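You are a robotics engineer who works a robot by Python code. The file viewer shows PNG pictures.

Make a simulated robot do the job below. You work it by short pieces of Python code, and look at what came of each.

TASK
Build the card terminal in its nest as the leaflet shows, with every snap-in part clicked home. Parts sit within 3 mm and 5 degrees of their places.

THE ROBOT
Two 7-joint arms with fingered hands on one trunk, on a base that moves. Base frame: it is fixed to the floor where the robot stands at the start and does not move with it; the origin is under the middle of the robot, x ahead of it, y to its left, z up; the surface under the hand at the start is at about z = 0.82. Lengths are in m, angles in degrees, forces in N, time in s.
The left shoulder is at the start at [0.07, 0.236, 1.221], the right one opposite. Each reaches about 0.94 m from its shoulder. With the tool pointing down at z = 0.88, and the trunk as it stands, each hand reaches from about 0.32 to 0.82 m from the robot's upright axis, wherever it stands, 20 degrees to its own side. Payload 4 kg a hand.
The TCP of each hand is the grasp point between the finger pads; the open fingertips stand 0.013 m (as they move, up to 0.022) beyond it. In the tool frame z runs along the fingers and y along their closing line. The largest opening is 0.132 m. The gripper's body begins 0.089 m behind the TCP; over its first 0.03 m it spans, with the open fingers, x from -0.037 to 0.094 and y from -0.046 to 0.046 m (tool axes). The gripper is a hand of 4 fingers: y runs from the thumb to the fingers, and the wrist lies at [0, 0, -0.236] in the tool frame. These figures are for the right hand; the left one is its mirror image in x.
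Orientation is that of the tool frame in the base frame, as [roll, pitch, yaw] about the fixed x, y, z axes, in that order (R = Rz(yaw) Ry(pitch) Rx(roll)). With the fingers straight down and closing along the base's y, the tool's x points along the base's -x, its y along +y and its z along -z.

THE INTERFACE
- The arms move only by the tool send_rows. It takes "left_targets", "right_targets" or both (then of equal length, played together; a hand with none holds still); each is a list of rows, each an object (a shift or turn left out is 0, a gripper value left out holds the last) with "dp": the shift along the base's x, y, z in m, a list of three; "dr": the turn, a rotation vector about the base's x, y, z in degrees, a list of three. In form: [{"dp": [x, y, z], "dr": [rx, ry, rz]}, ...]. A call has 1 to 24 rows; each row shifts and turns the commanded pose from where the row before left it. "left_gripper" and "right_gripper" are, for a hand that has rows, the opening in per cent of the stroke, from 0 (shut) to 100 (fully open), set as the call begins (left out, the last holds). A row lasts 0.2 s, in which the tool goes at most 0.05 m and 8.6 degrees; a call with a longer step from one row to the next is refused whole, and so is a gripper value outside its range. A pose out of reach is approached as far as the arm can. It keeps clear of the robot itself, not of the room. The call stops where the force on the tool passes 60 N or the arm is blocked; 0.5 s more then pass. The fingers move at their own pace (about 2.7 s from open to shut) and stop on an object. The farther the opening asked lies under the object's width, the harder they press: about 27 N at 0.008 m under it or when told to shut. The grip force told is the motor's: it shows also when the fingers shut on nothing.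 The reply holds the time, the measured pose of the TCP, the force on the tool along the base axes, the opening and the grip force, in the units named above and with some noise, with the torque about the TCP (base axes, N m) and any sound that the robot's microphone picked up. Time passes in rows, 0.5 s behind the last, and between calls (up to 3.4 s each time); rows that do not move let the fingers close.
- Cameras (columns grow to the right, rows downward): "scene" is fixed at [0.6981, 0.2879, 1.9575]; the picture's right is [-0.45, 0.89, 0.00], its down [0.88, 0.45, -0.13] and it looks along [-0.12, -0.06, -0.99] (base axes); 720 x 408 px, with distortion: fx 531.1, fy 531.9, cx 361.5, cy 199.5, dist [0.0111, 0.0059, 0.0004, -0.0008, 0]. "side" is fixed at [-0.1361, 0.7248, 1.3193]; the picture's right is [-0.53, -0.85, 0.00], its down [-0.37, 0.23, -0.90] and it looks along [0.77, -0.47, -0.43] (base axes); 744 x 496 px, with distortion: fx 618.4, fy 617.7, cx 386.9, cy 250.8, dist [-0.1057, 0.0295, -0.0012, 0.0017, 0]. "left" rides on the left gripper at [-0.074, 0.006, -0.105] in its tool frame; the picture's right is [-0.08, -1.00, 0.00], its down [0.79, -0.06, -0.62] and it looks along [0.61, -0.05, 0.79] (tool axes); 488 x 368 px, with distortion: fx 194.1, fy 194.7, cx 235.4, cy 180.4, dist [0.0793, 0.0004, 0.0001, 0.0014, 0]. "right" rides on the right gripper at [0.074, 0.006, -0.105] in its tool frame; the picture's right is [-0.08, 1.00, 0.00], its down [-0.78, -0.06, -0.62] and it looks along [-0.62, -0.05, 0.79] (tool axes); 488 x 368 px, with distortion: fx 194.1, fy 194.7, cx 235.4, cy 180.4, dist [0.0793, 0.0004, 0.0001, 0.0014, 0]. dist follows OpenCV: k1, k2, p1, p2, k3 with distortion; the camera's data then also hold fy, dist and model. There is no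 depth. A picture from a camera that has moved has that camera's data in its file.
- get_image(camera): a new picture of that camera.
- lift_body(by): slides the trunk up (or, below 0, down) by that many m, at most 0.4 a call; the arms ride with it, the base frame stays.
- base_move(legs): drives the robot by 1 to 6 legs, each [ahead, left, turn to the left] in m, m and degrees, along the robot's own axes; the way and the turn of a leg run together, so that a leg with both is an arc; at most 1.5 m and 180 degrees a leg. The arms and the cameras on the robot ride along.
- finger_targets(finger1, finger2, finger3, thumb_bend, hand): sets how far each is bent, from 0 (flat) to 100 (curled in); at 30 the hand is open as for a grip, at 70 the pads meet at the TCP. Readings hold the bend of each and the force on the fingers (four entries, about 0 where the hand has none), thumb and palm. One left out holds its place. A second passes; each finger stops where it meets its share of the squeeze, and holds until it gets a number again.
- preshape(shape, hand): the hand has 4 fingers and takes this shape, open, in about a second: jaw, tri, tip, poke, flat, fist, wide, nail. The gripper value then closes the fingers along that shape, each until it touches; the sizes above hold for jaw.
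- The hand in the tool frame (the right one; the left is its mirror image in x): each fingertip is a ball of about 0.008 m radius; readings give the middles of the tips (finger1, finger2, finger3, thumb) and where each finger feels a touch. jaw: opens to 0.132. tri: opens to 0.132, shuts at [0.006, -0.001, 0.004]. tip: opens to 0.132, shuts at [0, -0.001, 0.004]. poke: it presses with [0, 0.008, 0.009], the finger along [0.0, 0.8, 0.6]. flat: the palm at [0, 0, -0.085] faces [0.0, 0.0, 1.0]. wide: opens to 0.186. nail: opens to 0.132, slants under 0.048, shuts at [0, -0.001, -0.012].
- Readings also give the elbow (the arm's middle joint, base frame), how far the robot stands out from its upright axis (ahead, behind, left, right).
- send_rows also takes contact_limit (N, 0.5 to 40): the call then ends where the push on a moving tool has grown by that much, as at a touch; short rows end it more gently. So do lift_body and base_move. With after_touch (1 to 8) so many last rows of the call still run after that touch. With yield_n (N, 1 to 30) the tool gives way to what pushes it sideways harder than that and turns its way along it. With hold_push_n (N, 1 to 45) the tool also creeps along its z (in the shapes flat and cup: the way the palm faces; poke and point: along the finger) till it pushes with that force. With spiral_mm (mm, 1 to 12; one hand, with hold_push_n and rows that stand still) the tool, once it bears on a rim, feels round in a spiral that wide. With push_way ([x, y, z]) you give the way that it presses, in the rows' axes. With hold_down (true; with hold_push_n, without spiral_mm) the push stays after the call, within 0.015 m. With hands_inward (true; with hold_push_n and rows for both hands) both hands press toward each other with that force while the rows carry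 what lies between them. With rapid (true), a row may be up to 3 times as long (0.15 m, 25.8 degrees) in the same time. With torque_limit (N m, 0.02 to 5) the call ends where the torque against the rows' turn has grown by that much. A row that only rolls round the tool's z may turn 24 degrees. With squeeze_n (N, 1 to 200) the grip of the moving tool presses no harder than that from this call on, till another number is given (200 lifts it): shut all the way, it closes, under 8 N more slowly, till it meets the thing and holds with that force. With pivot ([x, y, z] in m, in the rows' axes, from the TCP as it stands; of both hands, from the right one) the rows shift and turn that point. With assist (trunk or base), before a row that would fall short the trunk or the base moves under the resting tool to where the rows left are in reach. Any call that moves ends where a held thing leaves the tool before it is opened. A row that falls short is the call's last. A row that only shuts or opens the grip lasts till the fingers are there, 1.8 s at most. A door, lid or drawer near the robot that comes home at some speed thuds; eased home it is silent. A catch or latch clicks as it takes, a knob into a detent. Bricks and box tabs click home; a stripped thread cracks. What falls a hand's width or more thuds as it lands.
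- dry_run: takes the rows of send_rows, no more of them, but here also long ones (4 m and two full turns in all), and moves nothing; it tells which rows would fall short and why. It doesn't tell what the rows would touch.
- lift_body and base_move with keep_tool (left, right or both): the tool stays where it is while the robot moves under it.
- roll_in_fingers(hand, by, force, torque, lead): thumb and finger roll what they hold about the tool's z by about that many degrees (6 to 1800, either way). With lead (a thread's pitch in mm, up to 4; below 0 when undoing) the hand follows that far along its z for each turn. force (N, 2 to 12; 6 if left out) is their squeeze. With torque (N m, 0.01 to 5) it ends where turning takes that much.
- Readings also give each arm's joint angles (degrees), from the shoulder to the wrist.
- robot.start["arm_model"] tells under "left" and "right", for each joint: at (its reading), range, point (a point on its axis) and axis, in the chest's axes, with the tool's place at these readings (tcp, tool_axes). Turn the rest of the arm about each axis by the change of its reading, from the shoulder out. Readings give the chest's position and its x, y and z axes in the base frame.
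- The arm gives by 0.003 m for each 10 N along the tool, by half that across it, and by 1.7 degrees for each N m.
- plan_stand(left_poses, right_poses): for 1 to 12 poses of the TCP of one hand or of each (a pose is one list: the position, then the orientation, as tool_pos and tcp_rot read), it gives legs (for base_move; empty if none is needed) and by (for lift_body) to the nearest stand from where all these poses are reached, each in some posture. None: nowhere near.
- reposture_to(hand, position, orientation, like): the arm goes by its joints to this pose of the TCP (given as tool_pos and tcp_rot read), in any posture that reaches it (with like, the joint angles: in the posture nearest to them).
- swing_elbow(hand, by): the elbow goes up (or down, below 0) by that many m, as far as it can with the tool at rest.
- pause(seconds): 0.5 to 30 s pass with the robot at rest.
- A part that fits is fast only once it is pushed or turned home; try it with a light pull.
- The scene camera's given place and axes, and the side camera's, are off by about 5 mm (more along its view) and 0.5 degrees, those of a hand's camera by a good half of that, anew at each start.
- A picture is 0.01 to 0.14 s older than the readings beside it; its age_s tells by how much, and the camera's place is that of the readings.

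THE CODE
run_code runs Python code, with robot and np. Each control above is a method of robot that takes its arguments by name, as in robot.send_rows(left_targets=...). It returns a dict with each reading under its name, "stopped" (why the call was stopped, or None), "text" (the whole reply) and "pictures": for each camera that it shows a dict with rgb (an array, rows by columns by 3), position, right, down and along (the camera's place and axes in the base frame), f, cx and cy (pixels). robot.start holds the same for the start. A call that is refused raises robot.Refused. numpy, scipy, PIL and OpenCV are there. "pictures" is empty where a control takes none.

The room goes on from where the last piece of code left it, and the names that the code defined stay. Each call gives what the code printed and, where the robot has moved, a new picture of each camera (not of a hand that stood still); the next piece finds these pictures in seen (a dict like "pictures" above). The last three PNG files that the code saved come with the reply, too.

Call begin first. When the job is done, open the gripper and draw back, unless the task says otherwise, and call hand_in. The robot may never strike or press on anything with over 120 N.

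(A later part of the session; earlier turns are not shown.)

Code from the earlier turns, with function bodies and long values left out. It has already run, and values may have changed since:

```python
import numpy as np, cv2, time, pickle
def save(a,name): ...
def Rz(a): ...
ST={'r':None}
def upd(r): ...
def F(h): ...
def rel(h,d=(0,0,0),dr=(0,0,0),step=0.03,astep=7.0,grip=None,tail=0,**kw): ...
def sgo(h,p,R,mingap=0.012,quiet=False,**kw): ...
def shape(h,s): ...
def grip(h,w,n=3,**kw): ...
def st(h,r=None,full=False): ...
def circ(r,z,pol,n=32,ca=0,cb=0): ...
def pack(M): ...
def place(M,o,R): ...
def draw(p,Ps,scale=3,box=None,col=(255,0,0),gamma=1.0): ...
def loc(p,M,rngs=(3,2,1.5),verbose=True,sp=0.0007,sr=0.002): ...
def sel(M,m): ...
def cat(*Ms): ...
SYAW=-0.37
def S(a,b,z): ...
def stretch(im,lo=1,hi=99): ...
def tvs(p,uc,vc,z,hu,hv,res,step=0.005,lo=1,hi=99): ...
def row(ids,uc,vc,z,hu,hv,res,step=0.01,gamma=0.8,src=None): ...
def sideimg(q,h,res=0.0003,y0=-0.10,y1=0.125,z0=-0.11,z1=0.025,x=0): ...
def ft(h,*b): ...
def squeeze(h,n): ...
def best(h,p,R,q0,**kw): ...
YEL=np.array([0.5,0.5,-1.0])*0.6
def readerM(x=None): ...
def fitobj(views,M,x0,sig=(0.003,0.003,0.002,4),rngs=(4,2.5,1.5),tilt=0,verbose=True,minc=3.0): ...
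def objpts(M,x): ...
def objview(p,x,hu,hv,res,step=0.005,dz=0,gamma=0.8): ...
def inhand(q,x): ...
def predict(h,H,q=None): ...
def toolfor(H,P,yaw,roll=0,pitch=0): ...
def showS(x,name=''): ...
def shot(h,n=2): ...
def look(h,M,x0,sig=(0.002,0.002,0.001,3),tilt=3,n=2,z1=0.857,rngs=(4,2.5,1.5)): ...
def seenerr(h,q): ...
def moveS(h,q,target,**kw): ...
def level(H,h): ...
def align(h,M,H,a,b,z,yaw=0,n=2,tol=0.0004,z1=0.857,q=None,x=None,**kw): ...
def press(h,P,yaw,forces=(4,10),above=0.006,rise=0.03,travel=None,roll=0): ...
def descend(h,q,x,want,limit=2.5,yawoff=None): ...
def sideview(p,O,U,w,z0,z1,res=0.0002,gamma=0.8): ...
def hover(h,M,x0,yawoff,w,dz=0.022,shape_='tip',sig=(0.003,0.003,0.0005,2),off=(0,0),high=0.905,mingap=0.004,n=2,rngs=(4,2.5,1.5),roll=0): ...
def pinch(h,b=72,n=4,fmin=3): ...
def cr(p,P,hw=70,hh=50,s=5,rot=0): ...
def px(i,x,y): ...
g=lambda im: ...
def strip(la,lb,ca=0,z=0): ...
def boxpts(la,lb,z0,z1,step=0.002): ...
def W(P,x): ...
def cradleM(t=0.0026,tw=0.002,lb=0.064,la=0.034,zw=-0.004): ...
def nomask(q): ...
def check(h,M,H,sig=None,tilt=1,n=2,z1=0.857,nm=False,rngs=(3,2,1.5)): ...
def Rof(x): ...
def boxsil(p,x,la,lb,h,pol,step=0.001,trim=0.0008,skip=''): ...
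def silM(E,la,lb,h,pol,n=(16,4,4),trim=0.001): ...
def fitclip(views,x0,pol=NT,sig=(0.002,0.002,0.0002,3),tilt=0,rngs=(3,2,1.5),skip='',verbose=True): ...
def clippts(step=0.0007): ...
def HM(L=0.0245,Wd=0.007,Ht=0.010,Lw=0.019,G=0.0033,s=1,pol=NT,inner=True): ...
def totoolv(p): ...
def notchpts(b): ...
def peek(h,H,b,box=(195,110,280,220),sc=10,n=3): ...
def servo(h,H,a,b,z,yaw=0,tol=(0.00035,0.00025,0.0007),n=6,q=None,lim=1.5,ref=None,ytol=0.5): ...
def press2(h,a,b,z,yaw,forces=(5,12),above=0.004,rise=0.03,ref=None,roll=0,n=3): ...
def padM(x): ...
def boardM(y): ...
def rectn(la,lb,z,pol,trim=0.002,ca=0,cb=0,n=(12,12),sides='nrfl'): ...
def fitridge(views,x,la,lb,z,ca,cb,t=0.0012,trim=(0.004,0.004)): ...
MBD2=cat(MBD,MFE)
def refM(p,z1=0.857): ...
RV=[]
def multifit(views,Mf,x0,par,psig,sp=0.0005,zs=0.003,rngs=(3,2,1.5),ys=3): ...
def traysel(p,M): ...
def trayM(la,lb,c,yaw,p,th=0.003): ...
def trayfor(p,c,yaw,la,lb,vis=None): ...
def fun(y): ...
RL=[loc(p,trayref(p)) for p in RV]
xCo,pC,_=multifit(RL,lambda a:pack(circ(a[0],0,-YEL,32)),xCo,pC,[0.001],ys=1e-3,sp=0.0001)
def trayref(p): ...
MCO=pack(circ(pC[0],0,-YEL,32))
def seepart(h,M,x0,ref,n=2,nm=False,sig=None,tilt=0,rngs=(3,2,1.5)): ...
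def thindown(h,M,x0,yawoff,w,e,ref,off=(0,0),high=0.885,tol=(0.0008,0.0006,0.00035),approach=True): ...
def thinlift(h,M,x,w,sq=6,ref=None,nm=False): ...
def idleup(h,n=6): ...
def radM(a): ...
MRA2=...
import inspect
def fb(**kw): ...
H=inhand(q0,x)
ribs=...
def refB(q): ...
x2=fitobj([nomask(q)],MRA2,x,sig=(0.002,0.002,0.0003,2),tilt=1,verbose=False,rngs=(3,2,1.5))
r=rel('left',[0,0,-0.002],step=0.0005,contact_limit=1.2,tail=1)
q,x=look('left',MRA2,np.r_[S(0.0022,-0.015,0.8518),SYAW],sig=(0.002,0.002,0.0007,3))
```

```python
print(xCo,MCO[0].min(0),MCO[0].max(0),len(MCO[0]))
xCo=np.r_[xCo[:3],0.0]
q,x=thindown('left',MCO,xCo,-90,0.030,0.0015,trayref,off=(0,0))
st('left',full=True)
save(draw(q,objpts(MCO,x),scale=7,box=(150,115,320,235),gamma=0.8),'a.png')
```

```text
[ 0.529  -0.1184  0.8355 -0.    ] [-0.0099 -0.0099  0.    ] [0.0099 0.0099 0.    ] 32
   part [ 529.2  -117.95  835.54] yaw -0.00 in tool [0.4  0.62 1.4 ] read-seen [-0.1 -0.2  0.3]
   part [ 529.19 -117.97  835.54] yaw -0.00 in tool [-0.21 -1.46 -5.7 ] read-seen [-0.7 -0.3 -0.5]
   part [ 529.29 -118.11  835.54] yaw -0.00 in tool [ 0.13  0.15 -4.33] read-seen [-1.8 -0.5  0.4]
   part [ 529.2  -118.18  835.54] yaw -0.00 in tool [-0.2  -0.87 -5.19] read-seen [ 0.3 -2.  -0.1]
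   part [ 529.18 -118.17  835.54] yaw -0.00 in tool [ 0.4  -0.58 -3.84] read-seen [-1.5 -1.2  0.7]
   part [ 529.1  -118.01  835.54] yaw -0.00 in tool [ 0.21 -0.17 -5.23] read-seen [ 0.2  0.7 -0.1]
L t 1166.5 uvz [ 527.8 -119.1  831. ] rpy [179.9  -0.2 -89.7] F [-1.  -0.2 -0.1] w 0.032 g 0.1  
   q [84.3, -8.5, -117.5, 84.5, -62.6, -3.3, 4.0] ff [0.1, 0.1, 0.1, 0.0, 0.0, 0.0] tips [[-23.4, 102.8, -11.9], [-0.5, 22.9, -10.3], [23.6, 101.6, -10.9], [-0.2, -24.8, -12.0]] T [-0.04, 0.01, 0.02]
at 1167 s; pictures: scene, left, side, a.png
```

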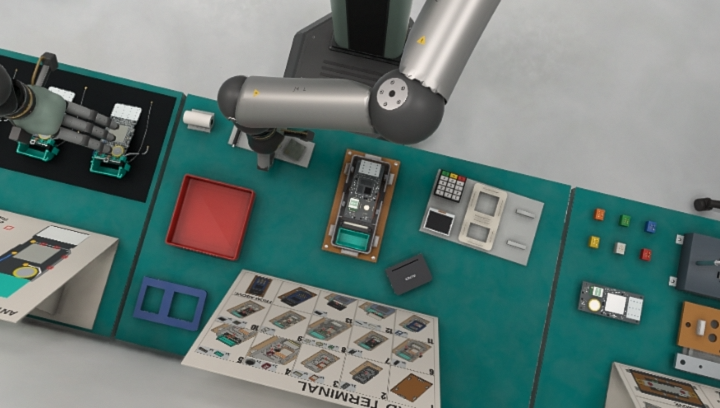

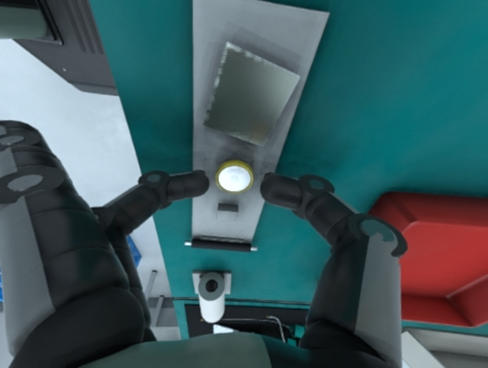

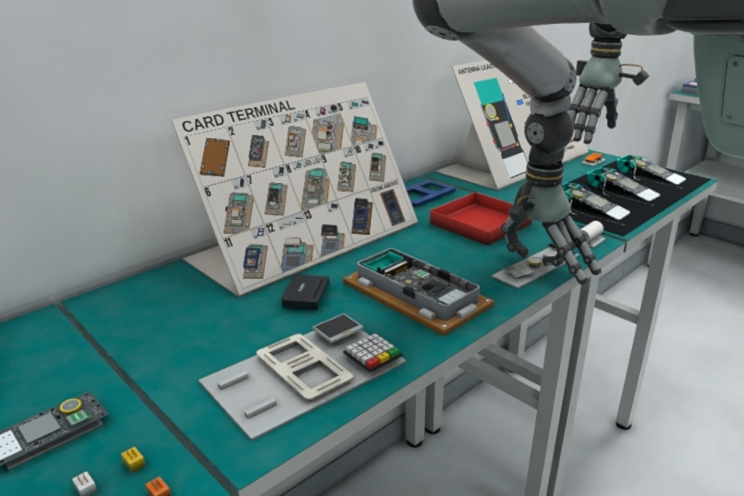

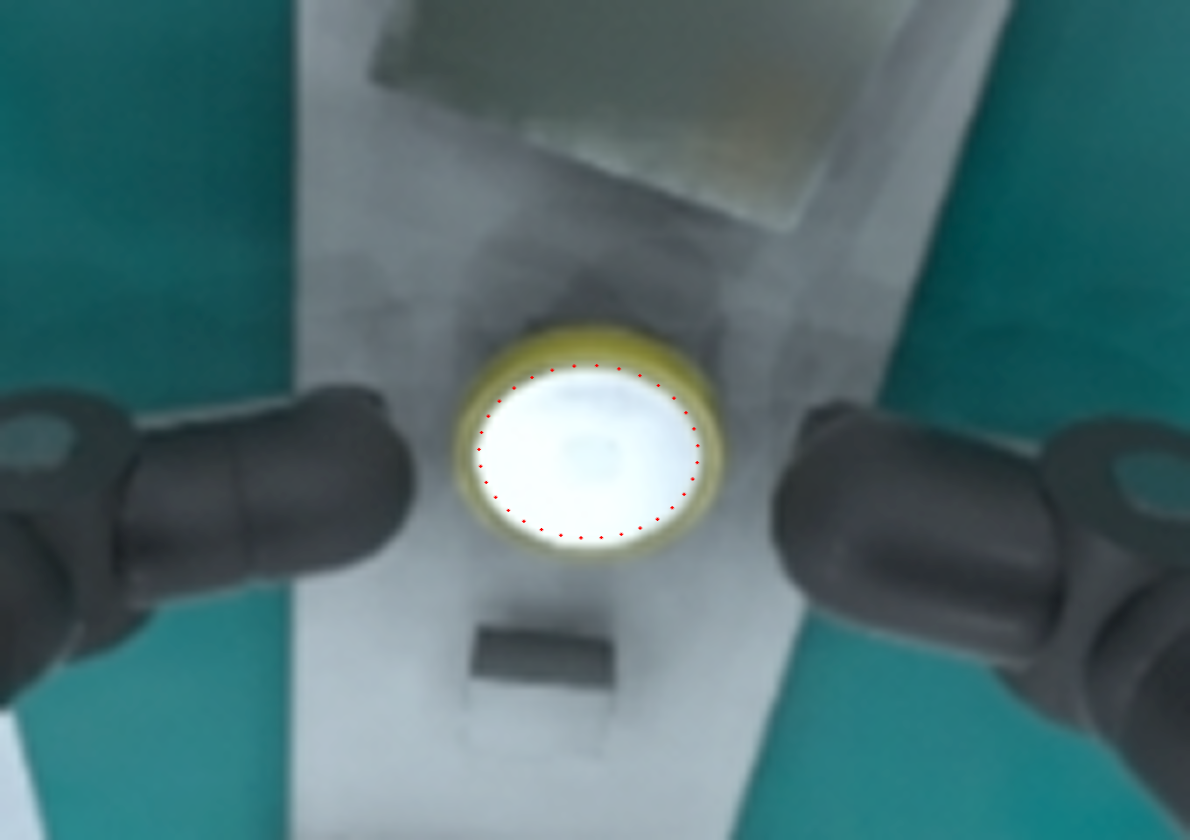

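```python
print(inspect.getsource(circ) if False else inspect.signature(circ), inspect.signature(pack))
print([np.array(a).shape for a in MCO]); print(MCO[1][:3],MCO[2][:3], YEL)
q=shot('left',2); q=loc(q,trayref(q),verbose=False)
def coinM(r=0.012,zt=-0.0005,zb=-0.005):
    P=[];T=[];pol=[]
    for t in np.linspace(0,2*np.pi,32,endpoint=False):
        z=zb if np.sin(t)>0.25 else zt
        P.append([r*np.cos(t),r*np.sin(t),z])
    return np.array(P)
x=fitobj([q],MCO,xCo,sig=(0.0015,0.0015,0.0001,0.001),verbose=False)
print(x[:3]*1000,inhand(q,x)[0]*1000)
save(draw(q,W(coinM(),x),scale=12,box=(200,145,275,205),gamma=1.0),'a.png')
```

```text
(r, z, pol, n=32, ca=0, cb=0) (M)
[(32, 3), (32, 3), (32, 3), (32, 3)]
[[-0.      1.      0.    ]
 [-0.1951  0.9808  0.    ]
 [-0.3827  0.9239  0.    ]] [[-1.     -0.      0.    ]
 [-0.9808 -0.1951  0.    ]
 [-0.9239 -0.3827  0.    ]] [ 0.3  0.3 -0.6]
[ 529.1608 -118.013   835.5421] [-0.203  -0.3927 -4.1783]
at 1167 s; pictures: a.png
```

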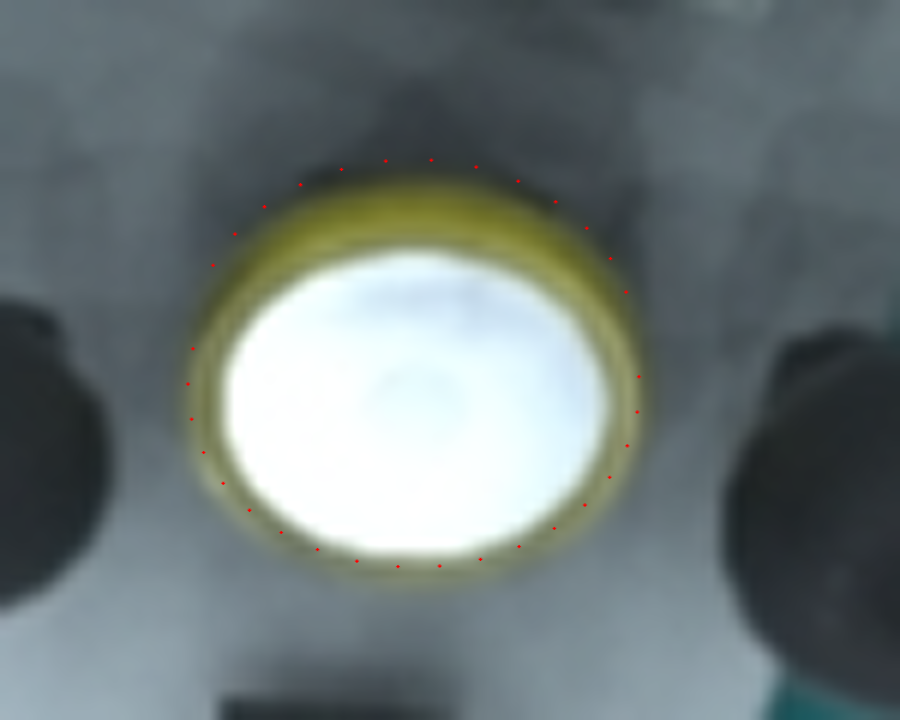

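```python
def coinmodel(dirv=90,r=0.012,zt=-0.0005,zb=-0.005):
    M=[np.array(a) for a in pack(circ(r,0,YEL))]
    c=(M[0][:,0]*np.cos(np.radians(dirv))+M[0][:,1]*np.sin(np.radians(dirv)))/r
    M[0][:,2]=np.where(c>0.2,zb,zt)
    return sel(tuple(M),np.abs(c-0.2)>0.12) if False else tuple(M)
MCY=coinmodel()
for zb in (-0.004,-0.005):
  for zt in (0,-0.0005,-0.001):
    Mx=coinmodel(zt=zt,zb=zb)
    x=fitobj([nomask(q)],Mx,xCo,sig=(0.0015,0.0015,0.0001,0.001),verbose=True)
x=fitobj([nomask(q)],MCY,xCo,sig=(0.0015,0.0015,0.0001,0.001),verbose=False); print(inhand(q,x)[0]*1000)
save(draw(q,objpts(MCY,x),scale=12,box=(200,145,275,205),gamma=1.0),'a.png')
```

```text
fit n 32 inl 0.97 med 0.05
  obj mm [ 529.38 -119.11  835.54] yaw,roll,pitch [-0. -0.  0.] sd [0.16 0.17 0.1 ] [0. 0. 0.]
  fit n 32 inl 0.97 med 0.27
  obj mm [ 529.44 -119.16  835.55] yaw,roll,pitch [ 0. -0. -0.] sd [0.18 0.18 0.1 ] [0. 0. 0.]
  fit n 32 inl 0.56 med 0.52
  obj mm [ 529.45 -119.12  835.55] yaw,roll,pitch [ 0. -0. -0.] sd [0.2  0.19 0.1 ] [0. 0. 0.]
  fit n 32 inl 0.97 med 0.22
  obj mm [ 529.4  -119.62  835.54] yaw,roll,pitch [0. 0. 0.] sd [0.17 0.19 0.1 ] [0. 0. 0.]
  fit n 32 inl 0.94 med 0.09
  obj mm [ 529.41 -119.67  835.54] yaw,roll,pitch [0. 0. 0.] sd [0.17 0.17 0.1 ] [0. 0. 0.]
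  fit n 32 inl 0.91 med 0.22
  obj mm [ 529.48 -119.77  835.55] yaw,roll,pitch [ 0. -0. -0.] sd [0.19 0.18 0.1 ] [0. 0. 0.]
[ 1.4594 -0.6377 -4.1733]
at 1167 s; pictures: a.png
```

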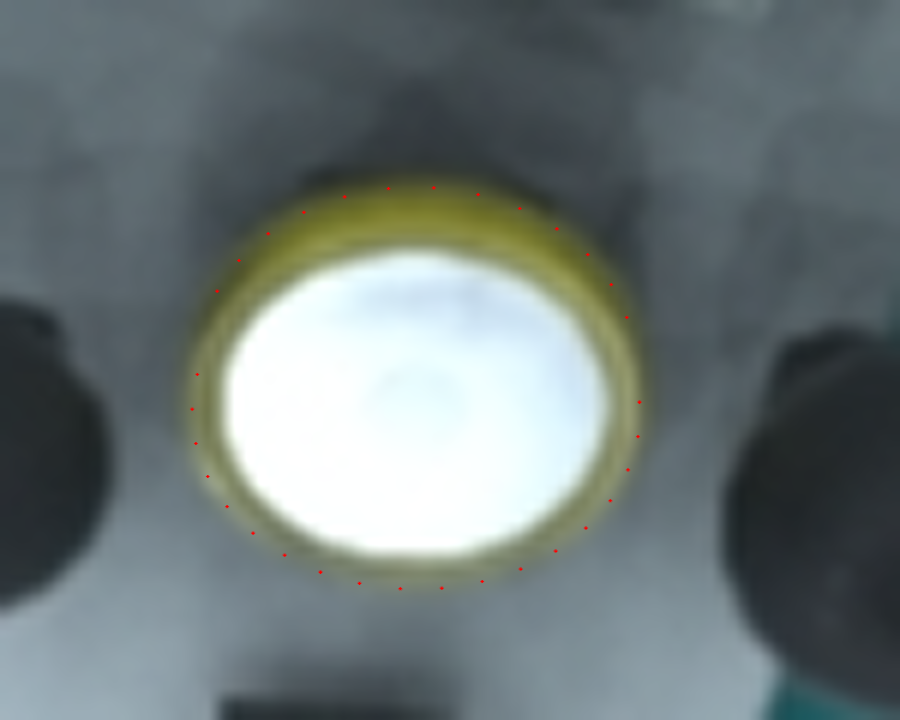

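```python
print(type(RV),len(RV),type(RL),len(RL)); print(list(q.keys()))
def camdir(p,x): d=p['C']-x[:3] if 'C' in p else None; return d
for k in ('position','pos','C'):
    if k in q: print(k,q[k])
```

```text
<class 'list'> 7 <class 'list'> 7
['position', 'right', 'down', 'along', 'f', 'cx', 'cy', 'fy', 'dist', 'model', 'age_s', 'rgb', 'tcp', 'R', 'hand', 'tips', 't', 'fm', 'sm']
position [ 0.524  -0.0425  0.9335]
at 1167 s; pictures: none, as the robot has not moved
```

```python
A=[];B=[]
for i,p in enumerate(RL+[q]):
    d=p['position']-xCo[:3]; ang=np.degrees(np.arctan2(d[1],d[0])); el=np.degrees(np.arctan2(d[2],np.hypot(d[0],d[1])))
    Mx=coinmodel(ang,zt=0,zb=-0.004)
    try:
        x=fitobj([p if i<len(RL) else nomask(p)],Mx,np.r_[0.5293,-0.1188,0.8355,0],sig=(0.002,0.002,0.00001,0.001),verbose=False,rngs=(3,2,1.5))
    except Exception as e: print(i,e); continue
    print(i,p['hand'],'dir %.0f el %.0f dist %.0f'%(ang,el,np.linalg.norm(d)*1000),(x[:3]*1000).round(2))
    n=d/np.linalg.norm(d); Pm=(np.eye(3)-np.outer(n,n))/np.linalg.norm(d); A.append(Pm);B.append(Pm@x[:3])
print(np.linalg.lstsq(np.vstack(A),np.concatenate(B),rcond=None)[0]*1000)
```

```text
0 left dir 91 el 51 dist 215 [ 529.1  -119.11  835.5 ]
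1 left dir 92 el 60 dist 175 [ 529.06 -119.    835.5 ]
2 left dir 93 el 72 dist 145 [ 529.   -119.08  835.5 ]
3 left dir 153 el 69 dist 159 [ 529.48 -118.75  835.5 ]
4 left dir -174 el 67 dist 155 [ 529.53 -118.18  835.5 ]
5 left dir -177 el 53 dist 176 [ 530.18 -118.24  835.5 ]
6 left dir -180 el 30 dist 162 [ 531.64 -118.36  835.5 ]
7 left dir 94 el 52 dist 124 [ 529.38 -119.14  835.5 ]
[ 529.1217 -118.3501  836.7775]
at 1167 s; pictures: none, as the robot has not moved
```

```python
MCY=coinmodel(90,zt=0,zb=-0.004); xCo=np.r_[0.5291,-0.11835,0.8367,0]
def lightpinch(h,ws,wait=1.5):
    for w in ws:
        grip(h,w,n=4); st(h,full=True); print(ST['r'][h+'_bend'],ST['r'].get(h+'_touch'))
    upd(robot.pause(seconds=wait)); print(ST['r'][h+'_bend'],ST['r'][h+'_finger forces'])
    for i in range(4):
        upd(robot.finger_targets(hand=h,finger1=0,finger3=0)); b=ST['r'][h+'_bend']
        if max(b[0],b[2])<1: break
    st(h,full=True); print(ST['r'][h+'_bend'],ST['r'].get(h+'_touch'))
lightpinch('left',(0.0205,0.0163))
q0,x=seepart('left',MCY,xCo,trayref,nm=True); H=inhand(q0,x)
rel('left',[0,0,0.005],step=0.001); st('left',full=True)
q,x=seepart('left',MCY,predict('left',H),trayref,nm=True,sig=(0.002,0.002,0.0003,0.001))
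save(np.hstack([draw(p,objpts(MCY,predict('left',H,p)),scale=8,box=(195,140,280,215),gamma=0.9) for p in (q0,q)]),'a.png'); print(H[0]*1000)
```

```text
L t 1168.2 uvz [ 527.8 -119.   831. ] rpy [179.9  -0.2 -89.7] F [-0.3 -0.3  0.2] w 0.0198 g 0.1  
   q [84.3, -8.5, -117.5, 84.5, -62.6, -3.3, 4.0] ff [0.0, 0.0, 0.0, 0.0, 0.0, 0.0] tips [[-23.0, 99.2, -8.9], [-0.1, 18.3, -10.6], [23.4, 100.3, -10.3], [0.2, -20.5, -11.5]] T [-0.03, 0.03, -0.03]
[4.0, 69.0, 2.0, 53.0] None
L t 1169.5 uvz [ 527.7 -119.   831.3] rpy [179.9  -0.2 -89.7] F [0.3 0.2 1.3] w 0.0178 g 7.0  
   q [84.3, -8.5, -117.5, 84.6, -62.7, -3.3, 4.0] ff [0.1, 7.4, 0.0, 0.0, 7.6, 0.0] tips [[-23.4, 89.8, -1.4], [-0.7, 17.2, -11.3], [22.8, 86.9, -1.1], [-0.2, -19.2, -11.9]] T [-0.03, -0.02, -0.01]
[15.0, 70.0, 18.0, 54.0] [None, [-0.0009, 0.0113, -0.0036], None, [0.0009, -0.013, -0.0029]]
[23.0, 70.0, 25.0, 54.0] [0.1, 5.3, 0.1, 0.0, 5.2, 0.0]
L t 1172.0 uvz [ 527.7 -119.   831.3] rpy [179.9  -0.2 -89.7] F [0.7 0.2 0.9] w 0.1101 g 4.6  
   q [84.3, -8.5, -117.5, 84.6, -62.7, -3.3, 4.0] ff [0.0, 5.2, 0.0, 0.0, 5.3, 0.0] tips [[-22.6, 103.9, -13.4], [-0.7, 17.2, -11.3], [23.9, 103.0, -12.8], [-0.2, -19.2, -11.9]] T [0.02, 0.01, 0.01]
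[0.0, 70.0, 0.0, 54.0] [None, [-0.0008, 0.0118, -0.0034], None, [0.0008, -0.0133, -0.0029]]
   part [ 529.53 -118.12  836.7 ] yaw 0.00 in tool [ 0.06 -0.73 -5.05] read-seen [-1.1 -0.9 -0.3]
L t 1173.4 uvz [ 528.1 -118.1  835.3] rpy [179.9  -0.2 -89.7] F [ 0.6 -0.1  0.8] w 0.1101 g 4.8  
   q [84.7, -8.3, -117.1, 85.1, -63.0, -3.2, 4.3] ff [0.0, 5.1, 0.0, 0.0, 5.1, 0.0] tips [[-23.2, 104.0, -12.9], [-0.7, 17.2, -11.3], [23.9, 103.0, -12.8], [-0.2, -19.2, -11.9]] T [0.01, 0.01, -0.03]
   part [ 529.2  -118.33  840.33] yaw 0.02 in tool [ 0.21 -0.73 -4.75] read-seen [-0.4  0.1 -0.3]
[ 0.0563 -0.7304 -5.0483]
at 1173 s; pictures: scene, left, side, a.png
```

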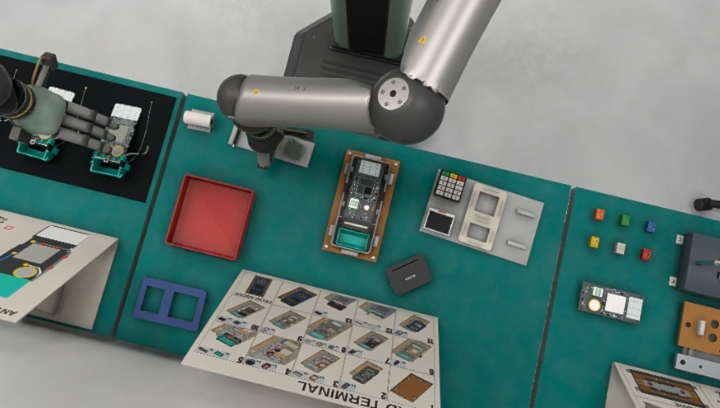

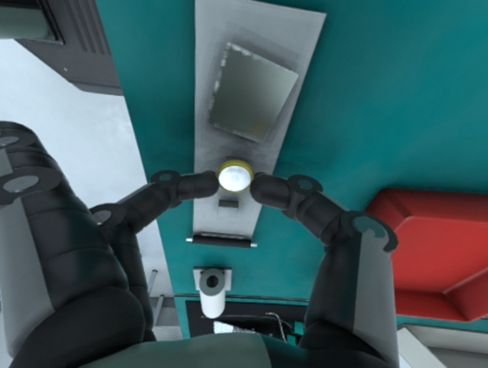

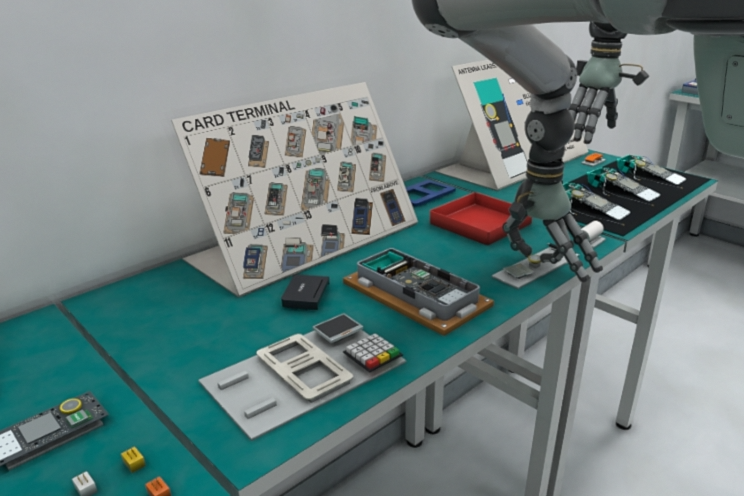

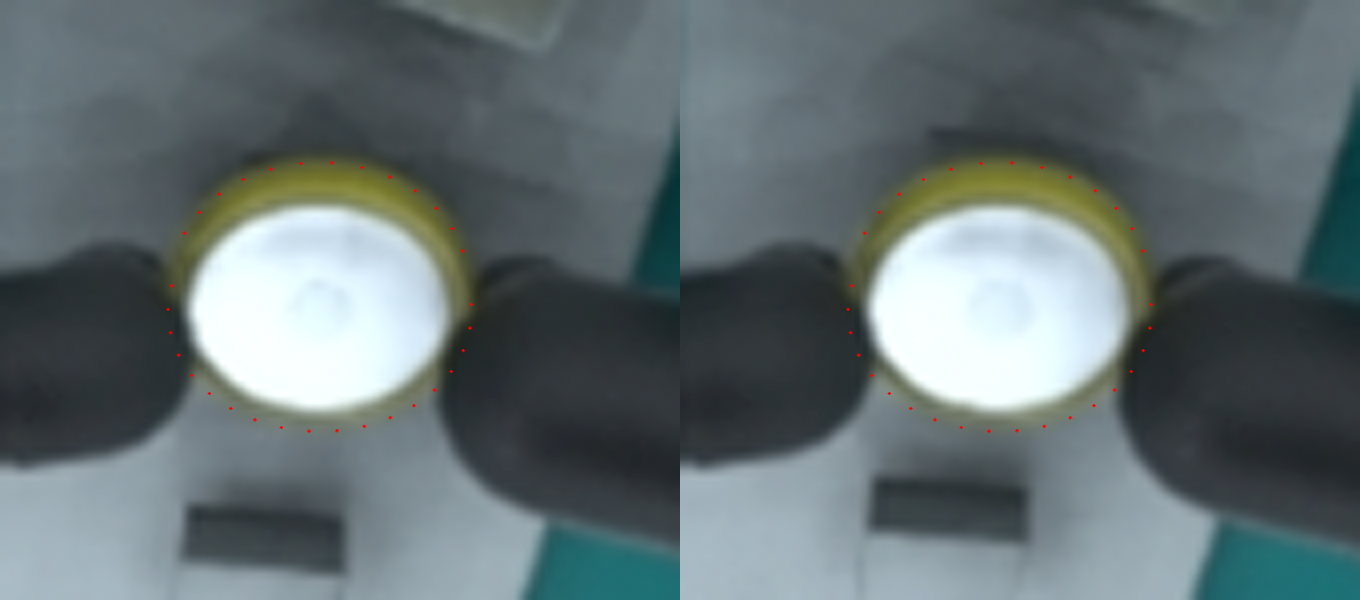

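```python
m=(MBD2[0][:,0]>0.025)&(MBD2[0][:,1]>0.003); print(MBD2[0][m].mean(0)*1000,m.sum())
rel('left',[0,0,0.012],step=0.003); rel('left',[0,0,0.035],step=0.008)
p,R=toolfor(H,S(0.0043,0.0132,0.885),SYAW,0,1.7)
sgo('left',p,R,step=0.015,astep=4,quiet=True)
p,R=toolfor(H,S(0.0043,0.0132,0.864),SYAW,0,1.7)
sgo('left',p,R,step=0.006,astep=4); 
MBDref=sel(MBD2,~((MBD2[0][:,0]>0.02)))
def refB(q): return cat(refM(q),place(MBDref,S(-0.0298,0.0001,0.8473),Rz(SYAW)))
q,x=servo('left',H,0.0043,0.0132,0.8565,ref=refB,lim=1.2)
st('left',full=True)
x2=fitobj([nomask(q)],MCY,x,sig=(0.002,0.002,0.0003,0.001),verbose=False,rngs=(3,2,1.5)); showS(x2,'seen')
save(draw(q,np.vstack([objpts(MCY,x),np.array(ribs)]),scale=8,box=(160,125,320,245),gamma=0.6),'a.png')
```

```text
[34.2252 12.8093  0.    ] 24
L t 1181.1 uvz [617.9 107.4 858.7] rpy [177.9   0.1 -90.3] F [ 0.1  0.2 -0.3] w 0.1101 g 4.4  
  err mm [-0.41  1.17  7.38] dyaw 0.19 read-seen [ 0.6 -2.1 -0.2]
  err mm [0.13 0.12 0.5 ] dyaw 0.15 read-seen [ 0.9 -1.4  0.4]
L t 1182.1 uvz [618.7 107.  852.4] rpy [177.9   0.1 -90.4] F [ 0.1 -0.3 -0.2] w 0.1101 g 4.9  
   q [92.9, 22.0, -123.6, 94.3, -58.2, 2.2, -18.6] ff [0.1, 4.9, 0.1, 0.0, 4.9, 0.0] tips [[-23.2, 104.0, -12.9], [-0.7, 17.2, -11.3], [23.9, 103.0, -12.8], [-0.2, -19.2, -11.9]] T [0.0, -0.01, 0.0]
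seen in shell frame mm [  4.5   13.48 857.01] yaw -0.15 roll 0.3 pitch 2.0
at 1182 s; pictures: scene, left, side, a.png
```

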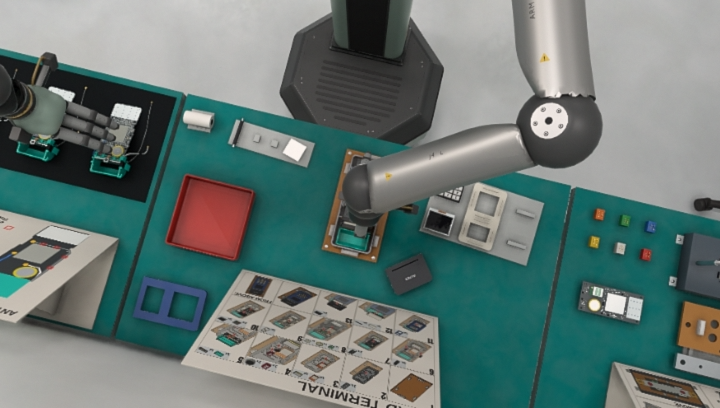

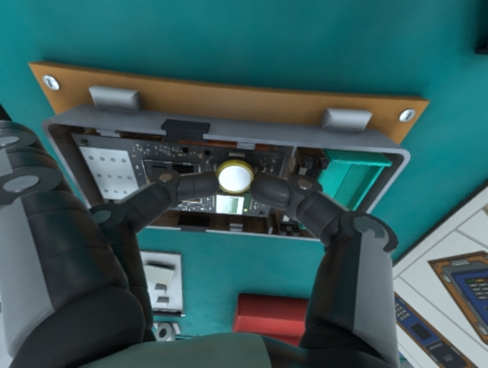

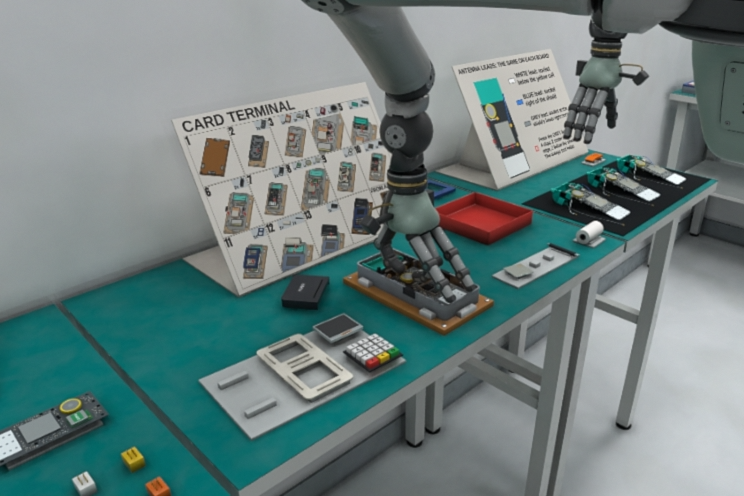

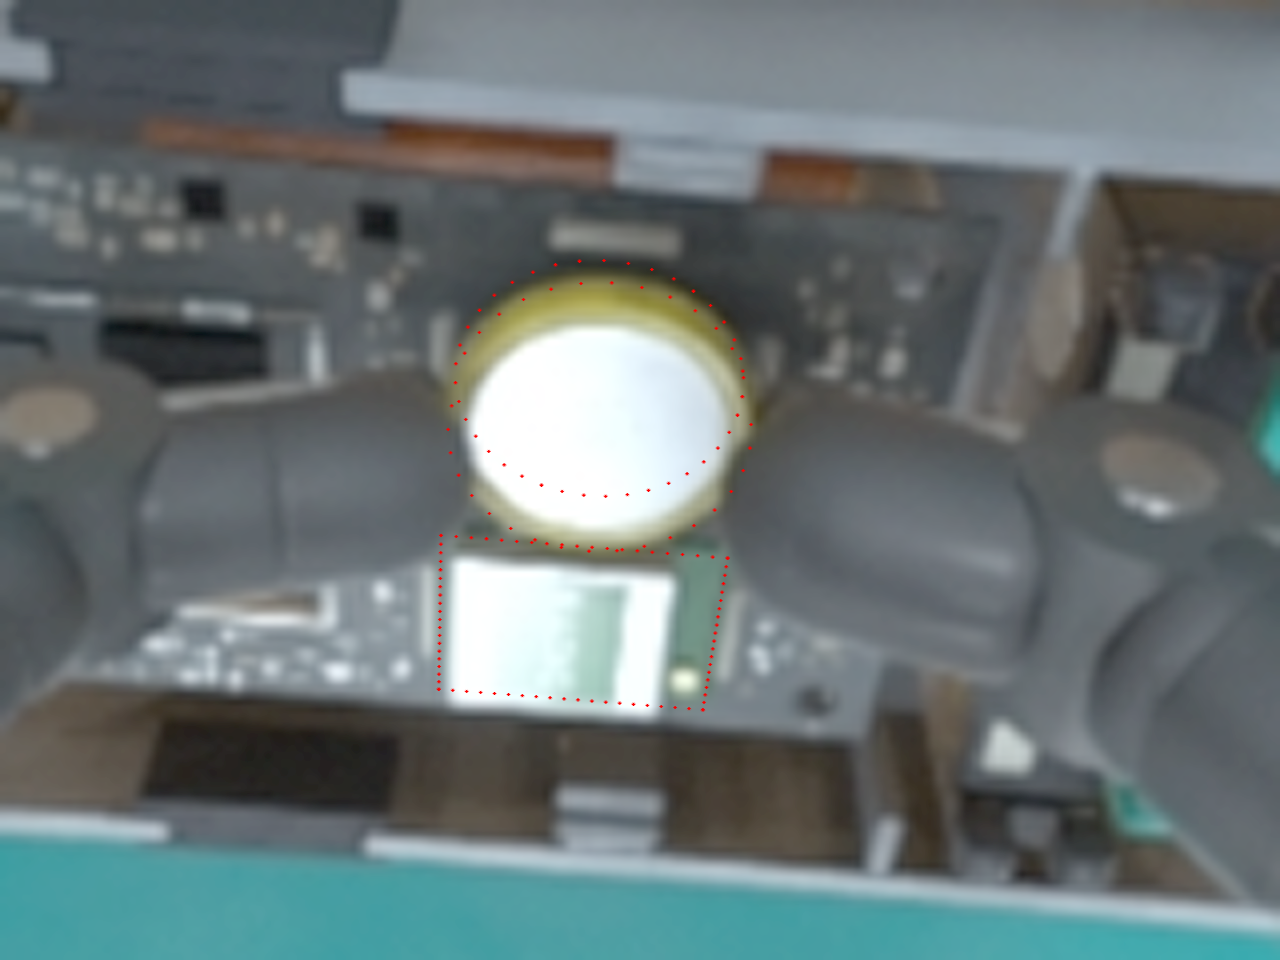

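```python
q,x=servo('left',H,0.0043,0.0129,0.8543,ref=refB,lim=1.3,q=q,n=3)
r=rel('left',S(0.0043,0.0129,0.8510)-x[:3],step=0.0006,contact_limit=1.4,tail=1); st('left',full=True); print(r.get('left_touch'))
q=shot('left',2); q=loc(q,refB(q),verbose=False); x=predict('left',H,q); showS(x,'pred')
x2=fitobj([nomask(q)],MCY,x,sig=(0.002,0.002,0.0003,0.001),verbose=False,rngs=(3,2,1.5)); showS(x2,'seen')
save(draw(q,np.vstack([objpts(MCY,x),np.array(ribs)]),scale=8,box=(160,125,320,245),gamma=0.6),'a.png')
```

```text
err mm [0.13 0.42 2.7 ] dyaw 0.15 read-seen [ 0.9 -1.4  0.4]
  err mm [0.15 0.31 0.4 ] dyaw 0.16 read-seen [ 0.2 -1.2  0.8]
  err mm [ 0.05  0.18 -0.35] dyaw 0.17 read-seen [ 0.3 -2.4 -0. ]
L t 1185.2 uvz [618.9 107.4 847.8] rpy [177.9   0.1 -90.4] F [ 0.   0.5 -0.4] w 0.1101 g 5.3 STOP: stopped in row 6 (left hand): the force on the tool changed by as much as was asked; the comman 
   q [92.4, 21.8, -123.7, 93.8, -57.9, 1.9, -18.8] ff [0.1, 4.8, 0.0, 0.0, 4.9, 0.0] tips [[-23.2, 104.0, -12.9], [-0.7, 17.2, -11.3], [23.9, 103.0, -12.8], [-0.2, -19.2, -11.9]] T [0.0, -0.02, 0.01]
[None, [-0.0012, 0.0122, -0.004], None, [0.0011, -0.0129, -0.0029]]
pred in shell frame mm [  4.57  12.76 852.44] yaw -0.16 roll 0.3 pitch 2.0
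seen in shell frame mm [  4.65  12.79 852.44] yaw -0.16 roll 0.3 pitch 2.0
at 1185 s; pictures: scene, left, side, a.png
```

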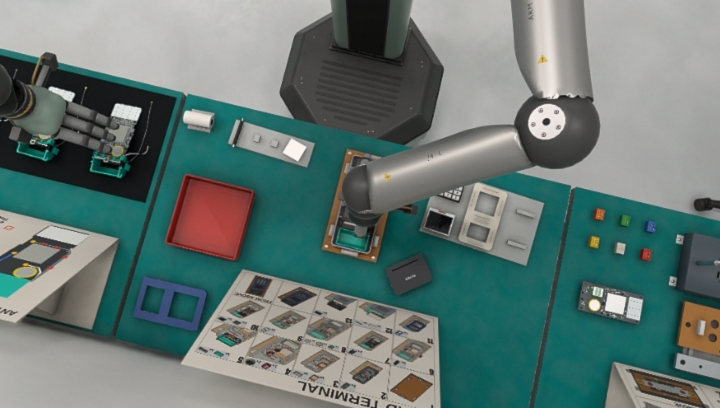

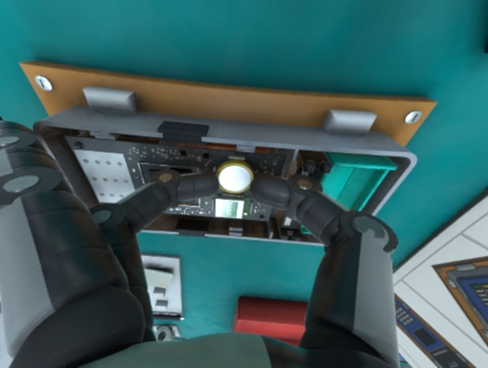

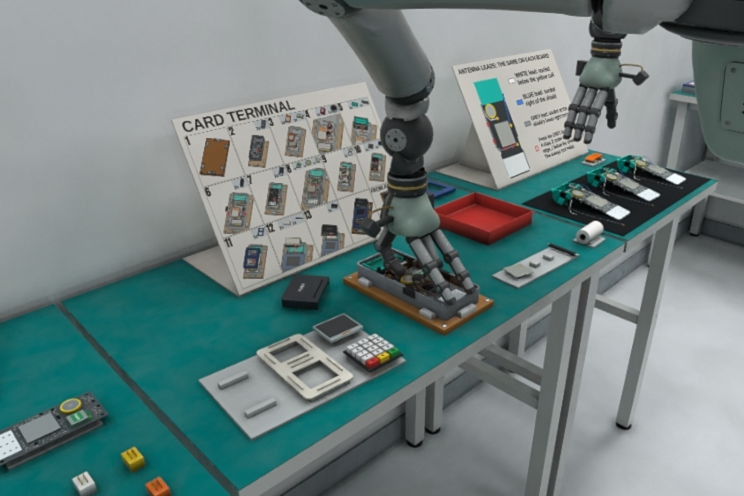

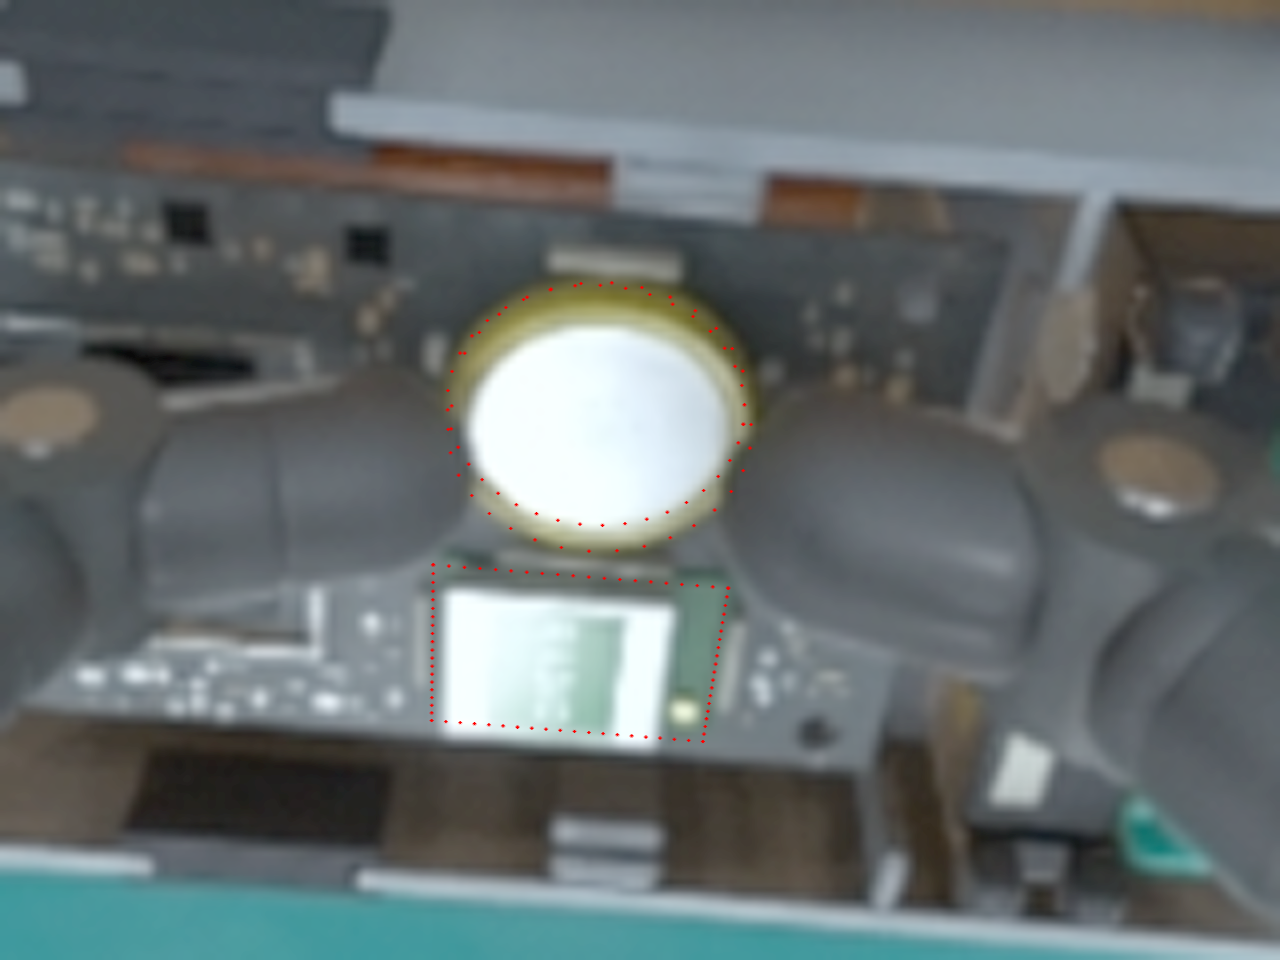

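```python
grip('left',0.024,n=4); st('left',full=True)
rel('left',[0,0,0.008],step=0.002); st('left')
q=shot('left',2); q=loc(q,refB(q),verbose=False)
x=fitobj([nomask(q)],MCY,np.r_[S(0.0044,0.0129,0.8518),0],sig=(0.002,0.002,0.0003,0.001),verbose=True,rngs=(3,2,1.5)); showS(x,'coin')
save(draw(q,np.vstack([objpts(MCY,x)]),scale=8,box=(160,115,320,235),gamma=0.6),'a.png')
rel('left',[0,0,0.04],step=0.01); shape('left','poke'); upd(robot.pause(seconds=1.5))
hd=press2('left',0.0044,0.013,0.852,-90,forces=(6,12,18),ref=refB)
q=shot('left',2); q=loc(q,refB(q),verbose=False)
x=fitobj([nomask(q)],MCY,np.r_[S(0.0044,0.0129,0.8518),0],sig=(0.002,0.002,0.0003,0.001),verbose=True,rngs=(3,2,1.5)); showS(x,'coin')
save(draw(q,np.vstack([objpts(MCY,x)]),scale=8,box=(160,85,320,205),gamma=0.6),'b.png')
```

```text
L t 1186.7 uvz [619.  107.4 847.9] rpy [177.8   0.2 -90.2] F [-0.6 -0.1  0.6] w 0.0231 g 0.1  
   q [92.4, 21.8, -123.7, 93.7, -57.9, 2.0, -18.8] ff [0.1, 0.1, 0.1, 0.0, 0.1, 0.0] tips [[-22.8, 104.1, -13.7], [0.4, 19.7, -10.9], [22.8, 102.7, -12.0], [0.3, -21.6, -13.2]] T [-0.04, -0.01, -0.01]
L t 1187.8 uvz [618.7 105.9 855.5] rpy [177.9   0.2 -90.3] F [ 1.   0.1 -0.2] w 0.0231 g 0.1  
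  fit n 32 inl 0.91 med 0.11
  obj mm [618.8  108.02 851.79] yaw,roll,pitch [ 0.  0. -0.] sd [0.17 0.26 0.29] [0. 0. 0.]
coin in shell frame mm [  4.51  12.95 851.79] yaw 0.37 roll 0.0 pitch -0.0
  over, err [ 0.1 -0.5  0.7]
L t 1195.6 uvz [619.4 106.9 865. ] rpy [179.9   0.  -89.7] F [-0.1  0.8  3.6] w 0.0 g 0.1 STOP: stopped in row 10 (left hand): the force on the tool changed by as much as was asked; the comma ['heard: snap']
   thumb low point (seen) [  5.   13.5 851.4] touch [None, None, None, [0.0014, 0.0032, 0.0153]] heard ['heard: snap']
  fit n 32 inl 0.97 med 0.18
  obj mm [618.65 107.93 851.84] yaw,roll,pitch [-0. -0. -0.] sd [0.2  0.24 0.29] [0. 0. 0.]
coin in shell frame mm [  4.37  12.86 851.84] yaw 0.37 roll -0.0 pitch -0.0
at 1197 s; pictures: scene, left, side, a.png, b.png
```

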